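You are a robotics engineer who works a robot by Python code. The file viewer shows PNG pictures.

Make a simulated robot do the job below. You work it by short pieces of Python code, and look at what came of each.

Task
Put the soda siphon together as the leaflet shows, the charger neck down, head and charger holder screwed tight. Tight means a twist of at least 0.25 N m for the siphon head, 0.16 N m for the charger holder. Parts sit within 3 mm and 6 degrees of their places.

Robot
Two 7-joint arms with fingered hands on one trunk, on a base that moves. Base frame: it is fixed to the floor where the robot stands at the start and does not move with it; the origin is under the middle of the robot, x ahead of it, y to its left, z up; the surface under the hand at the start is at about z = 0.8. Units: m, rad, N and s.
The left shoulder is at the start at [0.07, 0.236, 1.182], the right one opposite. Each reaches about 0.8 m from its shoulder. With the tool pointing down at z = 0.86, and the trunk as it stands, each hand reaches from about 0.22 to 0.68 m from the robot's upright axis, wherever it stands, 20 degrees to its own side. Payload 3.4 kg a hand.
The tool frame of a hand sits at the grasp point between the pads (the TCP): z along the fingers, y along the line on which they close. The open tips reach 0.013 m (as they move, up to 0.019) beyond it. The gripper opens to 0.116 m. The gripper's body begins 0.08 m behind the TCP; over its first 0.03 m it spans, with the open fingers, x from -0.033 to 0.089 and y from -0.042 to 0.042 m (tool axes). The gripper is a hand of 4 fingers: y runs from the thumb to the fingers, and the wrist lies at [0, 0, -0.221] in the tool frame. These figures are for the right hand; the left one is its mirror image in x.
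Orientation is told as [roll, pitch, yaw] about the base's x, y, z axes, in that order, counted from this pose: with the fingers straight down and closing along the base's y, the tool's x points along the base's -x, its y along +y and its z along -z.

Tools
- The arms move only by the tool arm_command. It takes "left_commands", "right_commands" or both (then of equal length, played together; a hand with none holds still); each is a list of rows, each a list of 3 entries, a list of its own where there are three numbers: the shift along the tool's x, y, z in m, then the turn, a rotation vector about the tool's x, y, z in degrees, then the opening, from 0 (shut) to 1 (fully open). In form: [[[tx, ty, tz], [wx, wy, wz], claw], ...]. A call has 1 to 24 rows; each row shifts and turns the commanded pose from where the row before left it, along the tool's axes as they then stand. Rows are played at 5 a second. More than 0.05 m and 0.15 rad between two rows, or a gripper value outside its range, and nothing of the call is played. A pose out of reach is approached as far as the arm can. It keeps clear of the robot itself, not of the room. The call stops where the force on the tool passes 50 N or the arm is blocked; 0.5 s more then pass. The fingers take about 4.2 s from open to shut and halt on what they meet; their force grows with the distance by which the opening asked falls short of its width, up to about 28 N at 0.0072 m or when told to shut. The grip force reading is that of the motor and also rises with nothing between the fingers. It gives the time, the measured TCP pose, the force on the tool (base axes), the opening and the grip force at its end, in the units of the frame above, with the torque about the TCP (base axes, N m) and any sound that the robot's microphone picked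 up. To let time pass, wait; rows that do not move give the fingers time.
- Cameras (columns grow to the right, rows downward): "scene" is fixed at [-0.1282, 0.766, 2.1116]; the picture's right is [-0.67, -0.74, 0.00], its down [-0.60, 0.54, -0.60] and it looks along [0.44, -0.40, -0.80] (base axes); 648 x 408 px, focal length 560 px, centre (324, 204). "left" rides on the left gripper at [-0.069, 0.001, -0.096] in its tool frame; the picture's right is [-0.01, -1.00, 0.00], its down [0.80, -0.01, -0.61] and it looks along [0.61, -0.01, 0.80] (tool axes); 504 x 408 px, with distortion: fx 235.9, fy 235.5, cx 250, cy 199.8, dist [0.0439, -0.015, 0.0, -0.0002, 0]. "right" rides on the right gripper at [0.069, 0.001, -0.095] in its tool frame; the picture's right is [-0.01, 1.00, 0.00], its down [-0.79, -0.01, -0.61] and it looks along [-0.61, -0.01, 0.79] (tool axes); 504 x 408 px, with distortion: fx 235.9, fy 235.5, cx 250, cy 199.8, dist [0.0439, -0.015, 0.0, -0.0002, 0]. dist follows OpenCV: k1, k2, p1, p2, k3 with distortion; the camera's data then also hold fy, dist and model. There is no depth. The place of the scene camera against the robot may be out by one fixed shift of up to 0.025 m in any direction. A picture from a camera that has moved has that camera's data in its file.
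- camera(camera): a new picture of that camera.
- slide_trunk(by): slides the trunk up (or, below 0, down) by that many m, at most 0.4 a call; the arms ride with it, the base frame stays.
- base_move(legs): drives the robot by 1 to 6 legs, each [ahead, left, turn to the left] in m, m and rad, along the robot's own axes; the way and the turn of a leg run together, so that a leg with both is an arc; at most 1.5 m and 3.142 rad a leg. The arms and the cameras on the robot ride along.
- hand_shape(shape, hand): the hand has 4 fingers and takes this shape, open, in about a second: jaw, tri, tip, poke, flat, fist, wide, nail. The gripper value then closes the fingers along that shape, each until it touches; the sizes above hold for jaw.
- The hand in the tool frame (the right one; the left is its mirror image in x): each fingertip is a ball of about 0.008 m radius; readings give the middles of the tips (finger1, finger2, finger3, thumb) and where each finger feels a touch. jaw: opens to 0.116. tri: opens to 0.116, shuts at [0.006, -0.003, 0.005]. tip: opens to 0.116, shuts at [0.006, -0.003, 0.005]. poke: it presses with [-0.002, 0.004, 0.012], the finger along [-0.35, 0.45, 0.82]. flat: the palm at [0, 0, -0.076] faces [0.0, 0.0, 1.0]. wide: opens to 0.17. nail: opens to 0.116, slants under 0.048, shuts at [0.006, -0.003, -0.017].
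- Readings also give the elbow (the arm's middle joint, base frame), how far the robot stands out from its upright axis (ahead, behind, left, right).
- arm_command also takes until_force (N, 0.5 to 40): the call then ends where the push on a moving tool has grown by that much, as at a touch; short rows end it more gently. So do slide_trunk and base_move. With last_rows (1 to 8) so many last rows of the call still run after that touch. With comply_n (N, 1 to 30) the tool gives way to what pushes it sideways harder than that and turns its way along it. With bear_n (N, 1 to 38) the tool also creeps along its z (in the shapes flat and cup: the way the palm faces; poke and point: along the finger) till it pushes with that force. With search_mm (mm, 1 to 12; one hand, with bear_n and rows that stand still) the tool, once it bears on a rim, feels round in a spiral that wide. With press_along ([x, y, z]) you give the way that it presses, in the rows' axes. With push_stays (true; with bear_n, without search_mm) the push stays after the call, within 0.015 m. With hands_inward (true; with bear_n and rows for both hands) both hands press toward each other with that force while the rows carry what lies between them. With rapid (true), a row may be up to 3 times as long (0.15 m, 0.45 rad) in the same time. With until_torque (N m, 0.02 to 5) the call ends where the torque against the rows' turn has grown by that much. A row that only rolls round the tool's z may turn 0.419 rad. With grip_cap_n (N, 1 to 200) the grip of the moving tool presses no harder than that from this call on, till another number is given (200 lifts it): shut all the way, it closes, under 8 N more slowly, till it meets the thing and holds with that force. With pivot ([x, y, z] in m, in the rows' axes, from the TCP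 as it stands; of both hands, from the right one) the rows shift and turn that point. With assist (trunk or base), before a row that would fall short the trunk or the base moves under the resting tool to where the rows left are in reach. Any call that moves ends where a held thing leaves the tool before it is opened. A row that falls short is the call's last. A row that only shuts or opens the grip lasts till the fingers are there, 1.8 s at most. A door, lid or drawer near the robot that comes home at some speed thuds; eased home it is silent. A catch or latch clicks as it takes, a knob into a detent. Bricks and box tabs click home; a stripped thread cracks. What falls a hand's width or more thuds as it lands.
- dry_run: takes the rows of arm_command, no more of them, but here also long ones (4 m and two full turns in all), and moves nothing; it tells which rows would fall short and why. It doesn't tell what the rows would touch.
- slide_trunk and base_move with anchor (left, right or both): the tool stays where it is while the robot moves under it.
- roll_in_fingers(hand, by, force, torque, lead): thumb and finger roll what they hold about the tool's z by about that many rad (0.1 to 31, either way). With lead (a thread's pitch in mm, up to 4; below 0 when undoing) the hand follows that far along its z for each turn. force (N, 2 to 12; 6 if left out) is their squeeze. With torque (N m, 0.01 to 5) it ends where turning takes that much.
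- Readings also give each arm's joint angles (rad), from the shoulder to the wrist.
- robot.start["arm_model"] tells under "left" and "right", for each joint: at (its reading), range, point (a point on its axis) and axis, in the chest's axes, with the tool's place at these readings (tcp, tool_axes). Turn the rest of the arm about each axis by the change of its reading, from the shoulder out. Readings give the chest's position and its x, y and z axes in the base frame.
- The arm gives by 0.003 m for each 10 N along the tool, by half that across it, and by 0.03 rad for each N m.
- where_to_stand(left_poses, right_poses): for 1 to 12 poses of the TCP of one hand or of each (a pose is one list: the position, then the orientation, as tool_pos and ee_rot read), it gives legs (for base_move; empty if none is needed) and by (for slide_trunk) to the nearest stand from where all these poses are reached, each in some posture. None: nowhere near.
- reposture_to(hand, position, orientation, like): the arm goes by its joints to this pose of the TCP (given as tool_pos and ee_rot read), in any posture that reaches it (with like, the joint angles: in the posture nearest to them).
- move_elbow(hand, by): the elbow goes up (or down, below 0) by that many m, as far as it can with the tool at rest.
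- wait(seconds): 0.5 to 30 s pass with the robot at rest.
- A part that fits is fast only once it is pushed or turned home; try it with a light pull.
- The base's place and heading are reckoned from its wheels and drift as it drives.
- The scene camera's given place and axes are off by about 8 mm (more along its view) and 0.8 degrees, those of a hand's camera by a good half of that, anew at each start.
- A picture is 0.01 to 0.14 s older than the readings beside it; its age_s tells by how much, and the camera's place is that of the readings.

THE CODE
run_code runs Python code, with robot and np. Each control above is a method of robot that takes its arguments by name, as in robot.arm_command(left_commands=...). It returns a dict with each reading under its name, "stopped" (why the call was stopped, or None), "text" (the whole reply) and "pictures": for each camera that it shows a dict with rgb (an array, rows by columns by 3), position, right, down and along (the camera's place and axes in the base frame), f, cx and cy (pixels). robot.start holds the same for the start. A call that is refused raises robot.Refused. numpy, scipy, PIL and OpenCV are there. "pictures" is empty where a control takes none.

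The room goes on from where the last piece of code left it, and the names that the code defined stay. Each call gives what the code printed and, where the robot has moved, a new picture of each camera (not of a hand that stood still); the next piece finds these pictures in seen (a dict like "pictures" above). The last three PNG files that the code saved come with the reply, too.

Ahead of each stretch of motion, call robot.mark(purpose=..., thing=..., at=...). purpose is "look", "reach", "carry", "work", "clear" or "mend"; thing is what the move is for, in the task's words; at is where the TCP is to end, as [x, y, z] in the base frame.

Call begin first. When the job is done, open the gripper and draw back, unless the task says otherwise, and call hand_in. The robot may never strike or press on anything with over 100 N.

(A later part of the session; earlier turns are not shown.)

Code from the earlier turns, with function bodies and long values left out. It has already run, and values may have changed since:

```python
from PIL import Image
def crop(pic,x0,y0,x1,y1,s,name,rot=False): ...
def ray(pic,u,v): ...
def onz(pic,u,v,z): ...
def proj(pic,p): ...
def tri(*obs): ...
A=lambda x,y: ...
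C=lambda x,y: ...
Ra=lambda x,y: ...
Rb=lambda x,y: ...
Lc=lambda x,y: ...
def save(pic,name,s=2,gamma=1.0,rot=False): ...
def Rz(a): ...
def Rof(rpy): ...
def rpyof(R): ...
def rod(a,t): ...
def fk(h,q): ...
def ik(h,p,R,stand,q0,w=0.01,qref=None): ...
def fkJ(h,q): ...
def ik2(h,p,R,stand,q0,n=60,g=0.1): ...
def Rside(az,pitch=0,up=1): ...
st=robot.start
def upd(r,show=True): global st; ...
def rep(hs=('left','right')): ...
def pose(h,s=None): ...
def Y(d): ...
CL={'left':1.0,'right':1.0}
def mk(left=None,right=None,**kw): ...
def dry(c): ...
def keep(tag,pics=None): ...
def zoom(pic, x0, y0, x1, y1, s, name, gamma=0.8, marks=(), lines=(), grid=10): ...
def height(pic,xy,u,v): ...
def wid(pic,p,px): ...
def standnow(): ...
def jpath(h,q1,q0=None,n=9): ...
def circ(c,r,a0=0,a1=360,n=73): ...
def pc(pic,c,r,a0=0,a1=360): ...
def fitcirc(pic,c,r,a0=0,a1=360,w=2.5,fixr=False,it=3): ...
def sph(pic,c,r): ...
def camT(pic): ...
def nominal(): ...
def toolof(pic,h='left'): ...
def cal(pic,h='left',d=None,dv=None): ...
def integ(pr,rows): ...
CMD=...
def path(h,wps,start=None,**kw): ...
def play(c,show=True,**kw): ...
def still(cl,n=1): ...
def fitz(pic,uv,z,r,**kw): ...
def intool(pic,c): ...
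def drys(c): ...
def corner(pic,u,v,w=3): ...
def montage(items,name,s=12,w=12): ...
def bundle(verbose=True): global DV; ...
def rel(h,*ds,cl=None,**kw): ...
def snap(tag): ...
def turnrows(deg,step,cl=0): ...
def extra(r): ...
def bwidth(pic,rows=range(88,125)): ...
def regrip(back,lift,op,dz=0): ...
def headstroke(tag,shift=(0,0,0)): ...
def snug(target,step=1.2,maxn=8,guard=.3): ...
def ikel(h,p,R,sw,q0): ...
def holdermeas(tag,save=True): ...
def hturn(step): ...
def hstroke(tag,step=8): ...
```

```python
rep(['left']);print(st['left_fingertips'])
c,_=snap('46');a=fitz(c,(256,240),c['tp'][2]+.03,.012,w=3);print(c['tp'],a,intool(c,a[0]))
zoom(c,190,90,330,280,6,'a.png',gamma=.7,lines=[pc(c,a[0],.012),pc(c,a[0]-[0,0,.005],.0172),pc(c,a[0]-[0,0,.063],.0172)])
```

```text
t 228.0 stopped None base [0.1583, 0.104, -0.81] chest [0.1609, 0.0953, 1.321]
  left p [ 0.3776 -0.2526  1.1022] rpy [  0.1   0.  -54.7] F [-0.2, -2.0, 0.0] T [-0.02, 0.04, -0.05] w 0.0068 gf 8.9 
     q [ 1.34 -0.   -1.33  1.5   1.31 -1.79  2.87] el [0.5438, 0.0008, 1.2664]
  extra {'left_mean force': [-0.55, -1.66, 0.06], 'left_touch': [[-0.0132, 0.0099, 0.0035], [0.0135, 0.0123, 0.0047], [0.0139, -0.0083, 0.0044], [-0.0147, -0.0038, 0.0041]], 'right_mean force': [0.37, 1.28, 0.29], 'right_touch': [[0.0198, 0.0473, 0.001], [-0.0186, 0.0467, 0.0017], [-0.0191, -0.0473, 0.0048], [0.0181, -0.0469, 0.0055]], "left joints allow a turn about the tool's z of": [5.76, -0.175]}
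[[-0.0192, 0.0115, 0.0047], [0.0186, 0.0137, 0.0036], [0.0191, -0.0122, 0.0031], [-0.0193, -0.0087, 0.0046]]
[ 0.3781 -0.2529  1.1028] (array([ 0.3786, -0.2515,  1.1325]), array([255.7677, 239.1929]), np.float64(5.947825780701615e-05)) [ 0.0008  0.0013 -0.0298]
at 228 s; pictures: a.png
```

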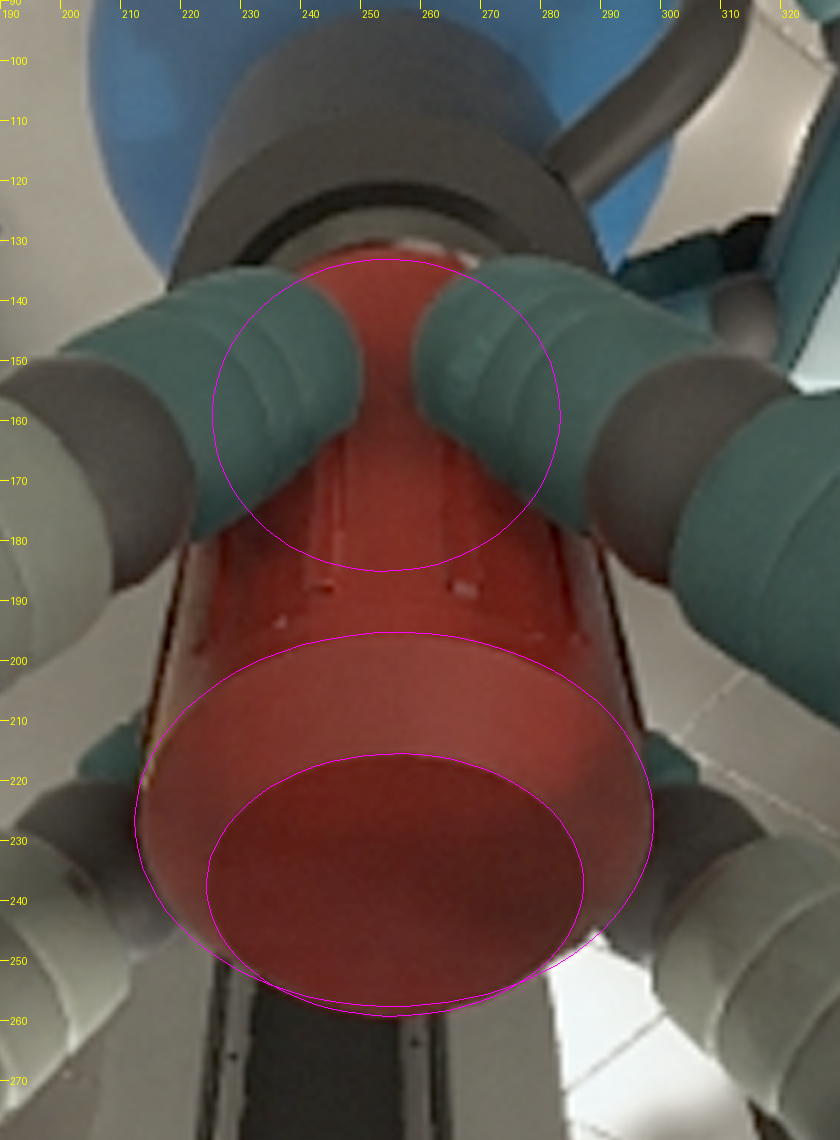

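```python
PIV=np.array([.0004,.0011,0])
def pivrows(deg,step):
    rows=turnrows(deg,step)
    for r_ in rows: r_[0]=(PIV-Rz(np.radians(r_[1][2]))@PIV).tolist()
    return rows
def hturn(step):
    for k in range(2):
        r=play({'left_commands':pivrows(163,step)},show=False,bear_n=3,until_torque=.17)
        print(r['clock'],r['stopped'],r['left_tool_pos'],np.degrees(r['left_ee_rot']).round(1),'F',r['left_ft_force'],'T',r['left_wrist_torque'],r['right_wrist_torque'],r['left_joint angles'][6],r['left_grip_width']);extra(r)
        if r['stopped'] or r['left_wrist_torque'][2]>.11: break
    return r
r=hturn(7)
def holdermeas(tag):
    c,_=snap(tag)
    a=fitz(c,(257,238),c['tp'][2]+.029,.012,w=4);print('tcp',c['tp'],'top',a[0],intool(c,a[0]),a[2])
    zoom(c,190,90,330,280,6,'a.png',gamma=.7,lines=[pc(c,a[0],.012)]);return c,a[0]
c47,top=holdermeas('47')
```

```text
233.4 None [0.3781, -0.2521, 1.099] [  0.1   0.3 142.1] F [-0.9, -0.3, 2.9] T [-0.03, 0.01, 0.04] [-0.07, -0.09, -0.04] 0.044 0.0075
["left joints allow a turn about the tool's z of: [2.967, -2.967]"]
238.7 None [0.3773, -0.2518, 1.0997] [  0.1  -0.2 -20.6] F [-0.2, -2.2, 2.8] T [0.02, 0.04, 0.01] [-0.1, -0.02, -0.02] -2.793 0.0075
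["left joints allow a turn about the tool's z of: [0.175, -5.934]"]
tcp [ 0.3764 -0.2524  1.1   ] top [ 0.3762 -0.2514  1.1306] [ 0.0004  0.0009 -0.0307] 4.92996044640006e-05
at 239 s; pictures: scene, left, a.png
```

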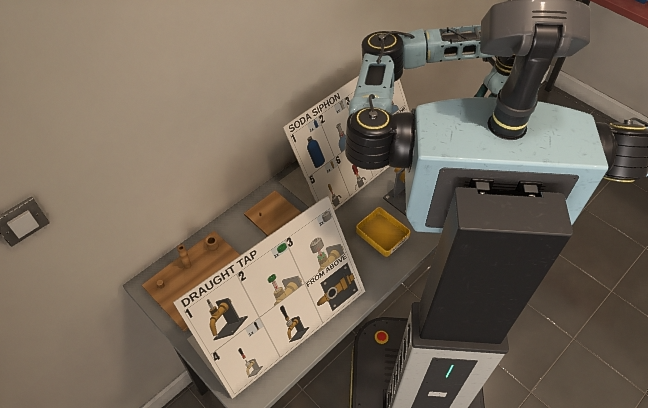

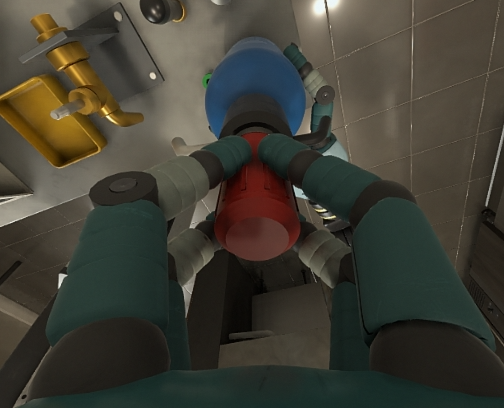

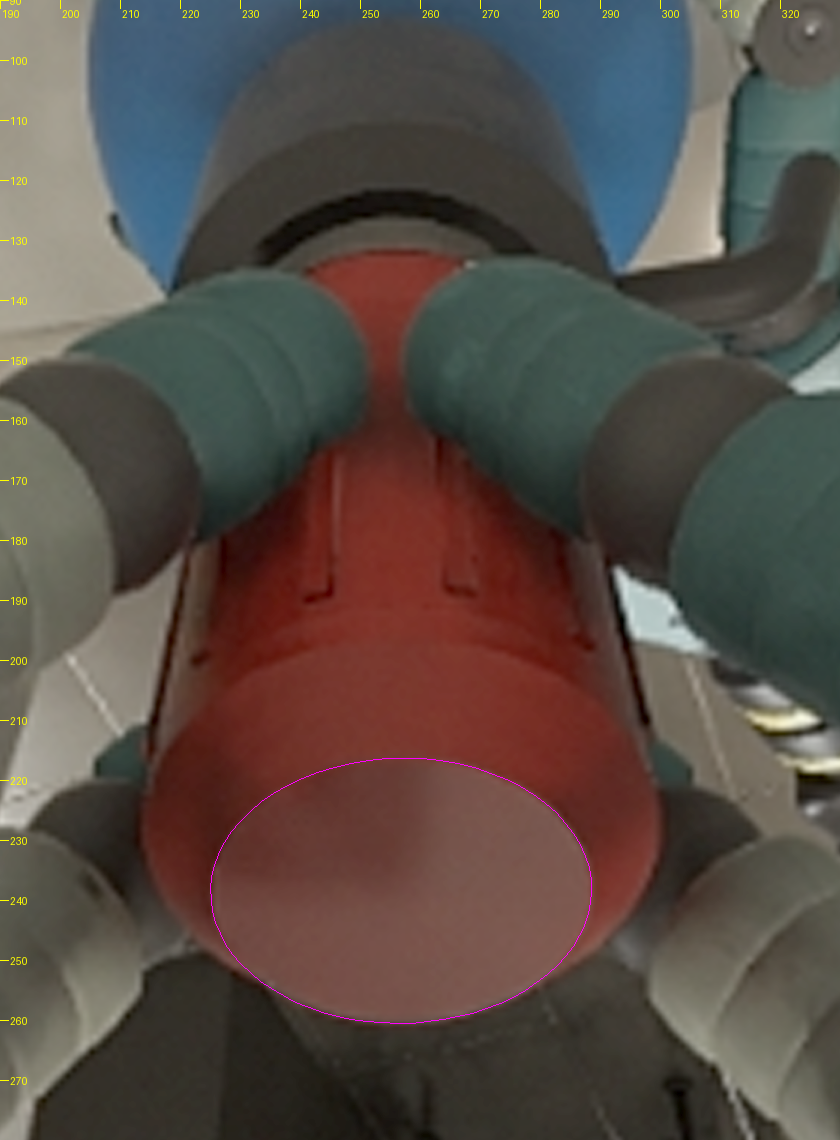

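```python
def hstroke(tag,off,step=7):
    global PIV
    rows=regrip(326,0,.29);rows[1]=[[off[0],off[1],-.003],[0,0,-8],.29];rows[-1][1][2]=-12
    r=play({'left_commands':rows},show=False)
    if r['stopped']: print(r['stopped']);return r
    c,top=holdermeas(tag+'a');o=intool(c,top)
    if np.hypot(*o[:2])>.004: return r
    r=play({'left_commands':[[[o[0]*.8,o[1]*.8,0],[0,0,0],.24]]+still(0,2)},show=False,grip_cap_n=13);print(r['stopped'],r['left_grip_width'],r['left_grip_force'],r.get('left_mean force'),r.get('left_touch'),r['left_joint angles'][6])
    if r['stopped'] or not all(r.get('left_touch',[None])): return r
    c,top=holdermeas(tag+'b');PIV=intool(c,top)*[.8,.8,0]
    r=hturn(step);holdermeas(tag);return r
r=hstroke('48',(.0004,.0009))
```

```text
resync left [-0.0016 -0.0001 -0.0054] None
tcp [ 0.3766 -0.2519  1.1018] top [ 0.3769 -0.2525  1.1308] [-0.0006 -0.0001 -0.029 ] 5.78653472466115e-05
None 0.011 9.2 [-0.9, -0.67, -0.04] [[-0.0141, 0.0099, 0.0039], [0.0124, 0.0102, 0.0044], [0.0136, -0.0073, 0.0039], [-0.0138, -0.0101, 0.0043]] 2.864
tcp [ 0.3766 -0.2522  1.1018] top [ 0.3769 -0.2524  1.1307] [-0.0003  0.0002 -0.0289] 5.037153471254552e-05
resync left [-0.0005  0.0001 -0.0021] stopped in row 17 (left hand): the torque grew by the amount asked; the commanded pose is now the measured one
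249.2 stopped in row 17 (left hand): the torque grew by the amount asked; the commanded pose is now the measured one [0.3774, -0.2521, 1.0985] [  -0.2    0.2 -159.5] F [0.9, 0.5, -0.7] T [-0.03, -0.01, 0.02] [-0.02, -0.03, -0.07] 1.049 0.0105
["left joints allow a turn about the tool's z of: [4.014, -1.92]", 'stopped in row 17 (left hand): the torque grew by the amount asked; the commanded pose is now the measured one']
tcp [ 0.3774 -0.2523  1.099 ] top [ 0.3769 -0.2525  1.1286] [-0.0006 -0.0002 -0.0295] 6.505263370841854e-05
at 249 s; pictures: scene, left, a.png
```

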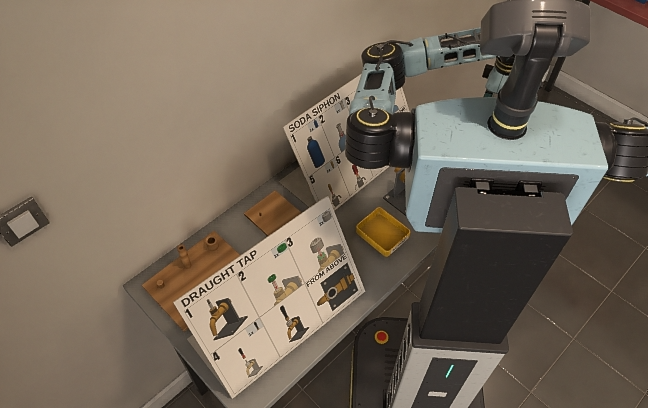

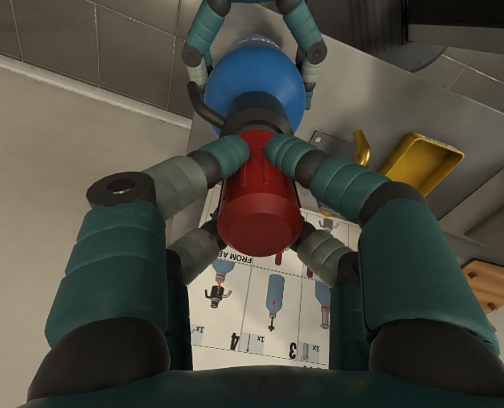

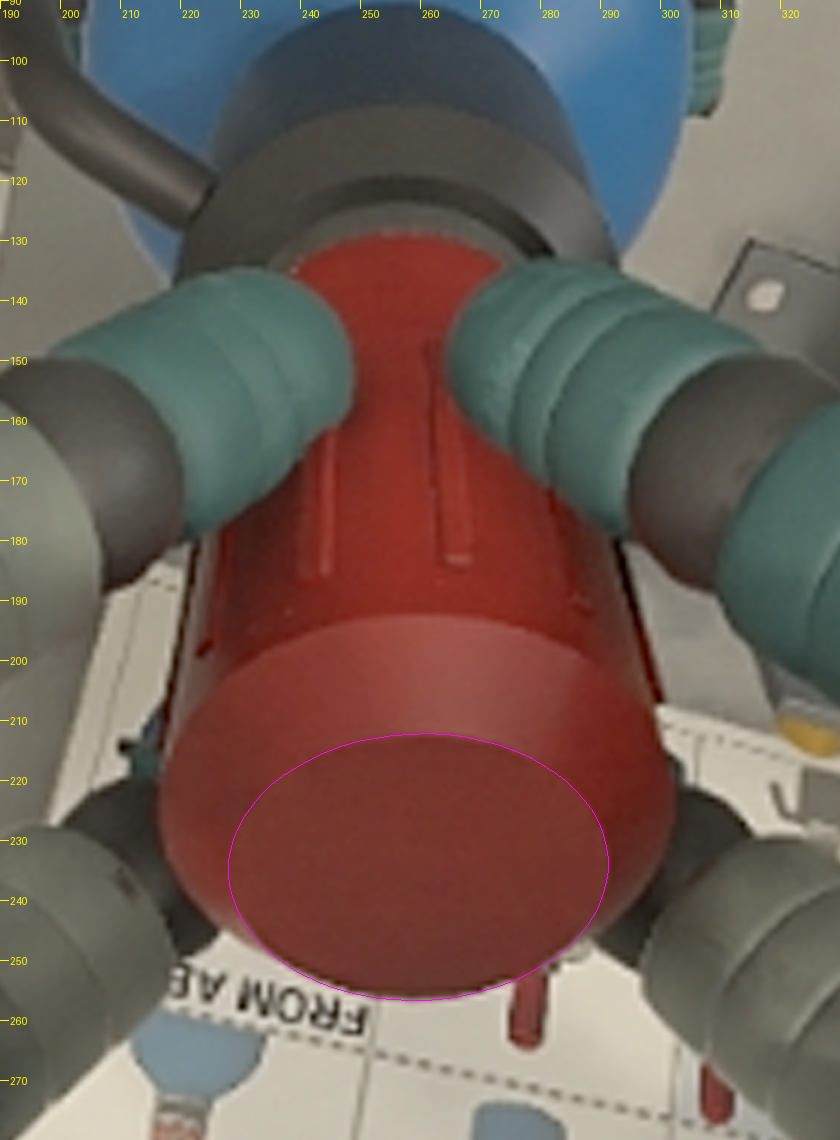

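```python
r=snug(.235,step=1.2,guard=.2)
c49,top=holdermeas('49')
```

```text
0 None -160.3 T 0.09 -0.07 [1.2, 1.4, -0.5] 1.031
["left joints allow a turn about the tool's z of: [4.014, -2.094]"]
1 None -161.5 T 0.14 -0.13 [-0.6, -0.2, -0.2] 1.012
["left joints allow a turn about the tool's z of: [4.014, -2.094]"]
2 None -162.7 T 0.21 -0.18 [1.1, 0.1, -0.2] 0.993
["left joints allow a turn about the tool's z of: [4.014, -2.094]"]
3 None -163.8 T 0.22 -0.18 [1.6, -0.9, 0.2] 0.974
["left joints allow a turn about the tool's z of: [3.84, -2.094]"]
4 None -165.1 T 0.21 -0.18 [1.1, 0.0, 1.6] 0.948
["left joints allow a turn about the tool's z of: [3.84, -2.094]"]
5 None -165.9 T 0.19 -0.23 [0.5, -0.5, 2.0] 0.934
["left joints allow a turn about the tool's z of: [3.84, -2.094]"]
6 None -167.3 T 0.23 -0.19 [1.1, -0.3, 1.7] 0.909
["left joints allow a turn about the tool's z of: [3.84, -2.094]"]
7 None -168.6 T 0.27 -0.25 [1.9, -1.4, -0.1] 0.887
["left joints allow a turn about the tool's z of: [3.84, -2.094]"]
tcp [ 0.3773 -0.2527  1.0989] top [ 0.3757 -0.2521  1.1288] [-0.0014 -0.001  -0.0299] 5.9558778686118544e-05
at 255 s; pictures: scene, left, a.png
```

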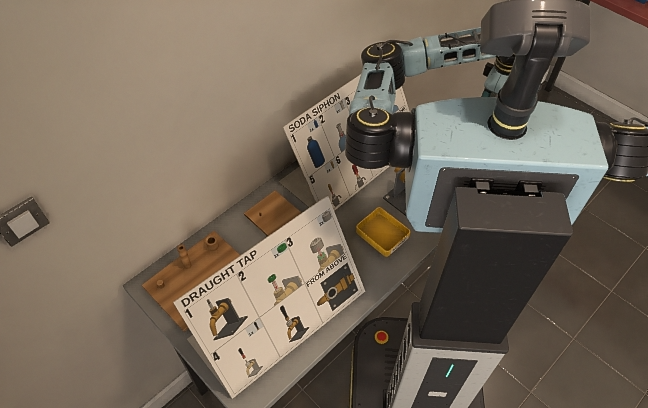

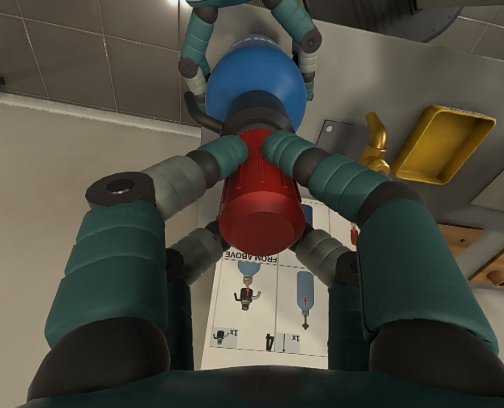

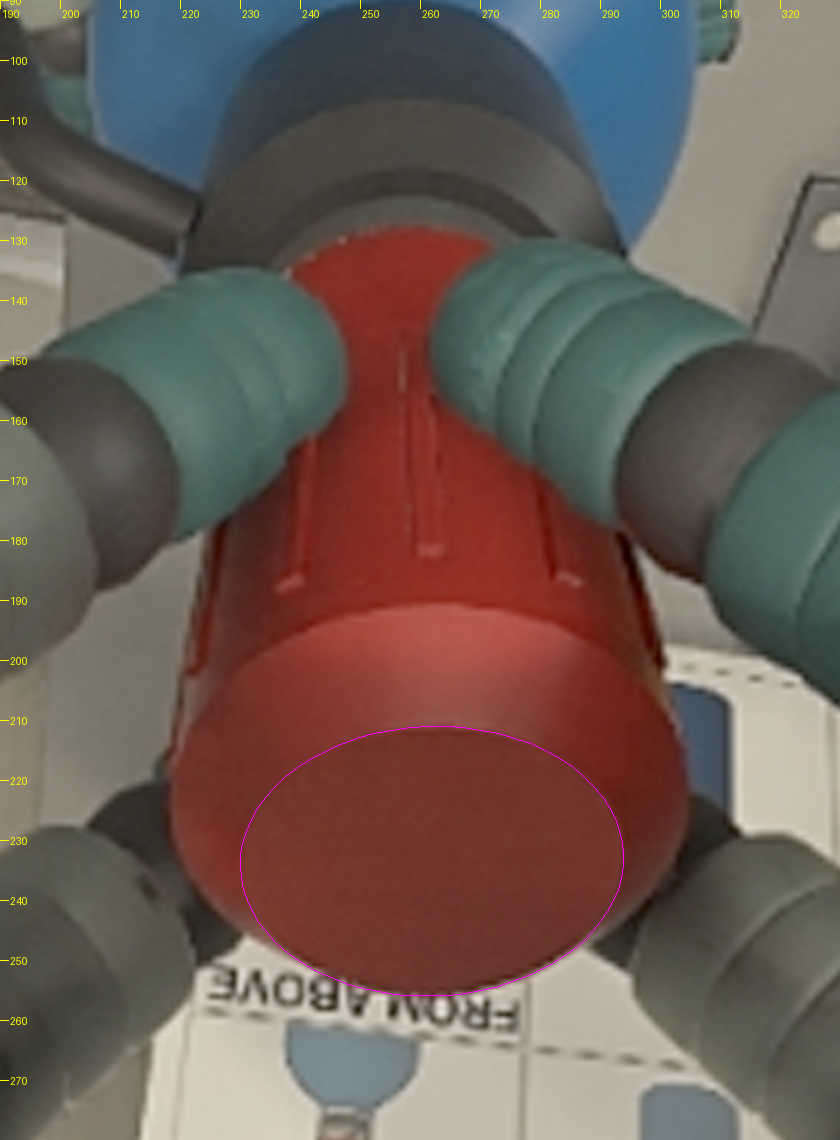

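```python
robot.mark(purpose='clear',thing='soda siphon',at=[0.46,-0.15,1.22])
CMD['left']=pose('left');CMD['right']=pose('right')
CL['left']=.45;CL['right']=1.
pl,Rl=CMD['left'];pr,Rr=CMD['right']
c=mk(left=[(pl+[0,0,.075],None,.7),((.46,-.15,1.22),None,1.)],right=[(pr-.09*Rr[:,2],None,1.),((.235,-.314,1.03),None,1.)],step=.022)
c={'left_commands':still(.35,1)+still(.45,1)+c['left_commands'],'right_commands':still(0,1)+still(1.,1)+c['right_commands']}
d=drys(c);print(d)
if d==['every row is in reach']:
    r=play({k:v[:2] for k,v in c.items()},show=False);print(r['stopped'],r['left_grip_width'],r['right_grip_width']);extra(r)
    if r['right_grip_width']>.105 and r['left_grip_width']>.03:
        r=play({k:v[2:] for k,v in c.items()});extra(r)
        c50,r50=snap('50')
        zoom(r50,170,60,340,310,5,'a.png',gamma=.7);Image.open('a.png').rotate(180).save('a.png')
        zoom(r50,195,130,315,290,7,'b.png',gamma=.7,lines=[pc(r50,[.3767,-.2527,z],rr) for z,rr in ((1.0095,.0243),(1.049,.0243),(1.0645,.017),(1.129,.012))])
```

```text
['every row is in reach']
None 0.0511 0.1161
["left joints allow a turn about the tool's z of: [3.84, -2.094]", "right joints allow a turn about the tool's z of: [4.538, -2.793]"]
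t 260.7 stopped None base [0.1583, 0.104, -0.81] chest [0.16, 0.0955, 1.3199]
  left p [ 0.4606 -0.1504  1.2207] rpy [  -0.2    0.1 -169. ] F [0.2, -0.5, 0.8] T [-0.01, -0.01, 0.0] w 0.1157 gf 0.1 
     q [ 1.73  0.47 -1.35  1.88  1.8  -1.8   0.88] el [0.6258, 0.0982, 1.3692]
  right p [ 0.2346 -0.3124  1.0311] rpy [ -0.5 -75.1  23.2] F [0.3, 0.1, 0.2] T [0.01, 0.01, 0.04] w 0.116 gf 0.0 
     q [ 1.23  1.64 -2.07  1.99  0.08  0.77 -0.85] el [-0.1603, -0.3017, 1.3046]
  extra {"left joints allow a turn about the tool's z of": [3.84, -2.793], "right joints allow a turn about the tool's z of": [3.84, -2.094]}
["left joints allow a turn about the tool's z of: [3.84, -2.793]", "right joints allow a turn about the tool's z of: [3.84, -2.094]"]
at 261 s; pictures: scene, right, left, a.png, b.png
```

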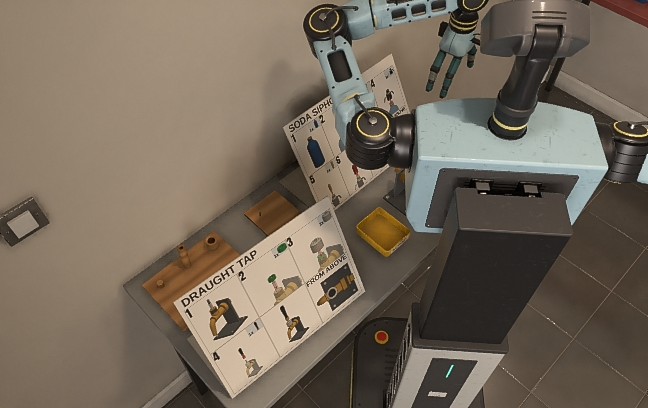

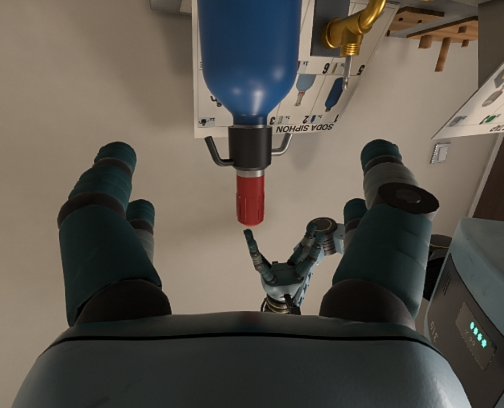

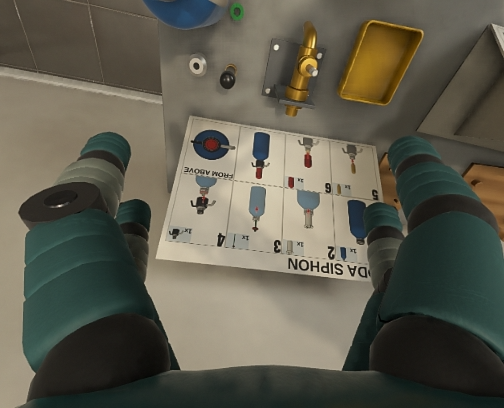

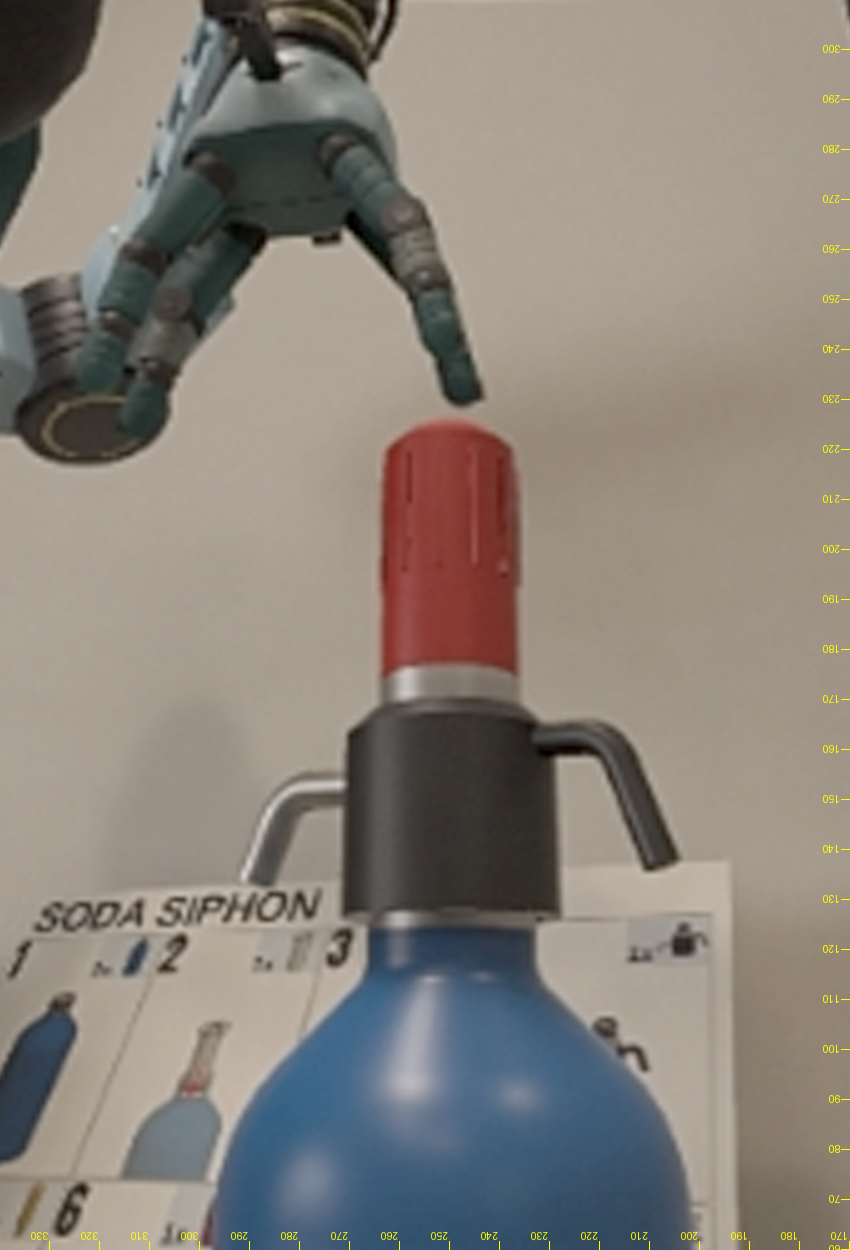

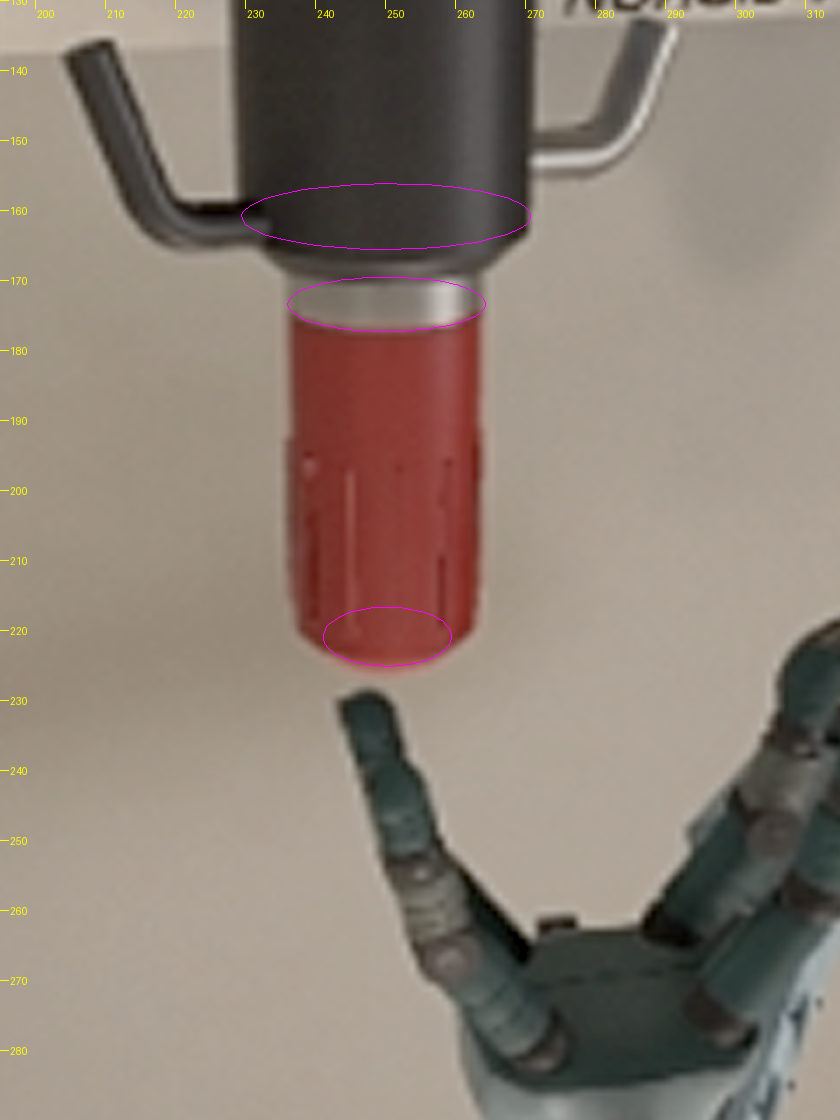

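Request:
hand_in()

```text
Handed in.
```

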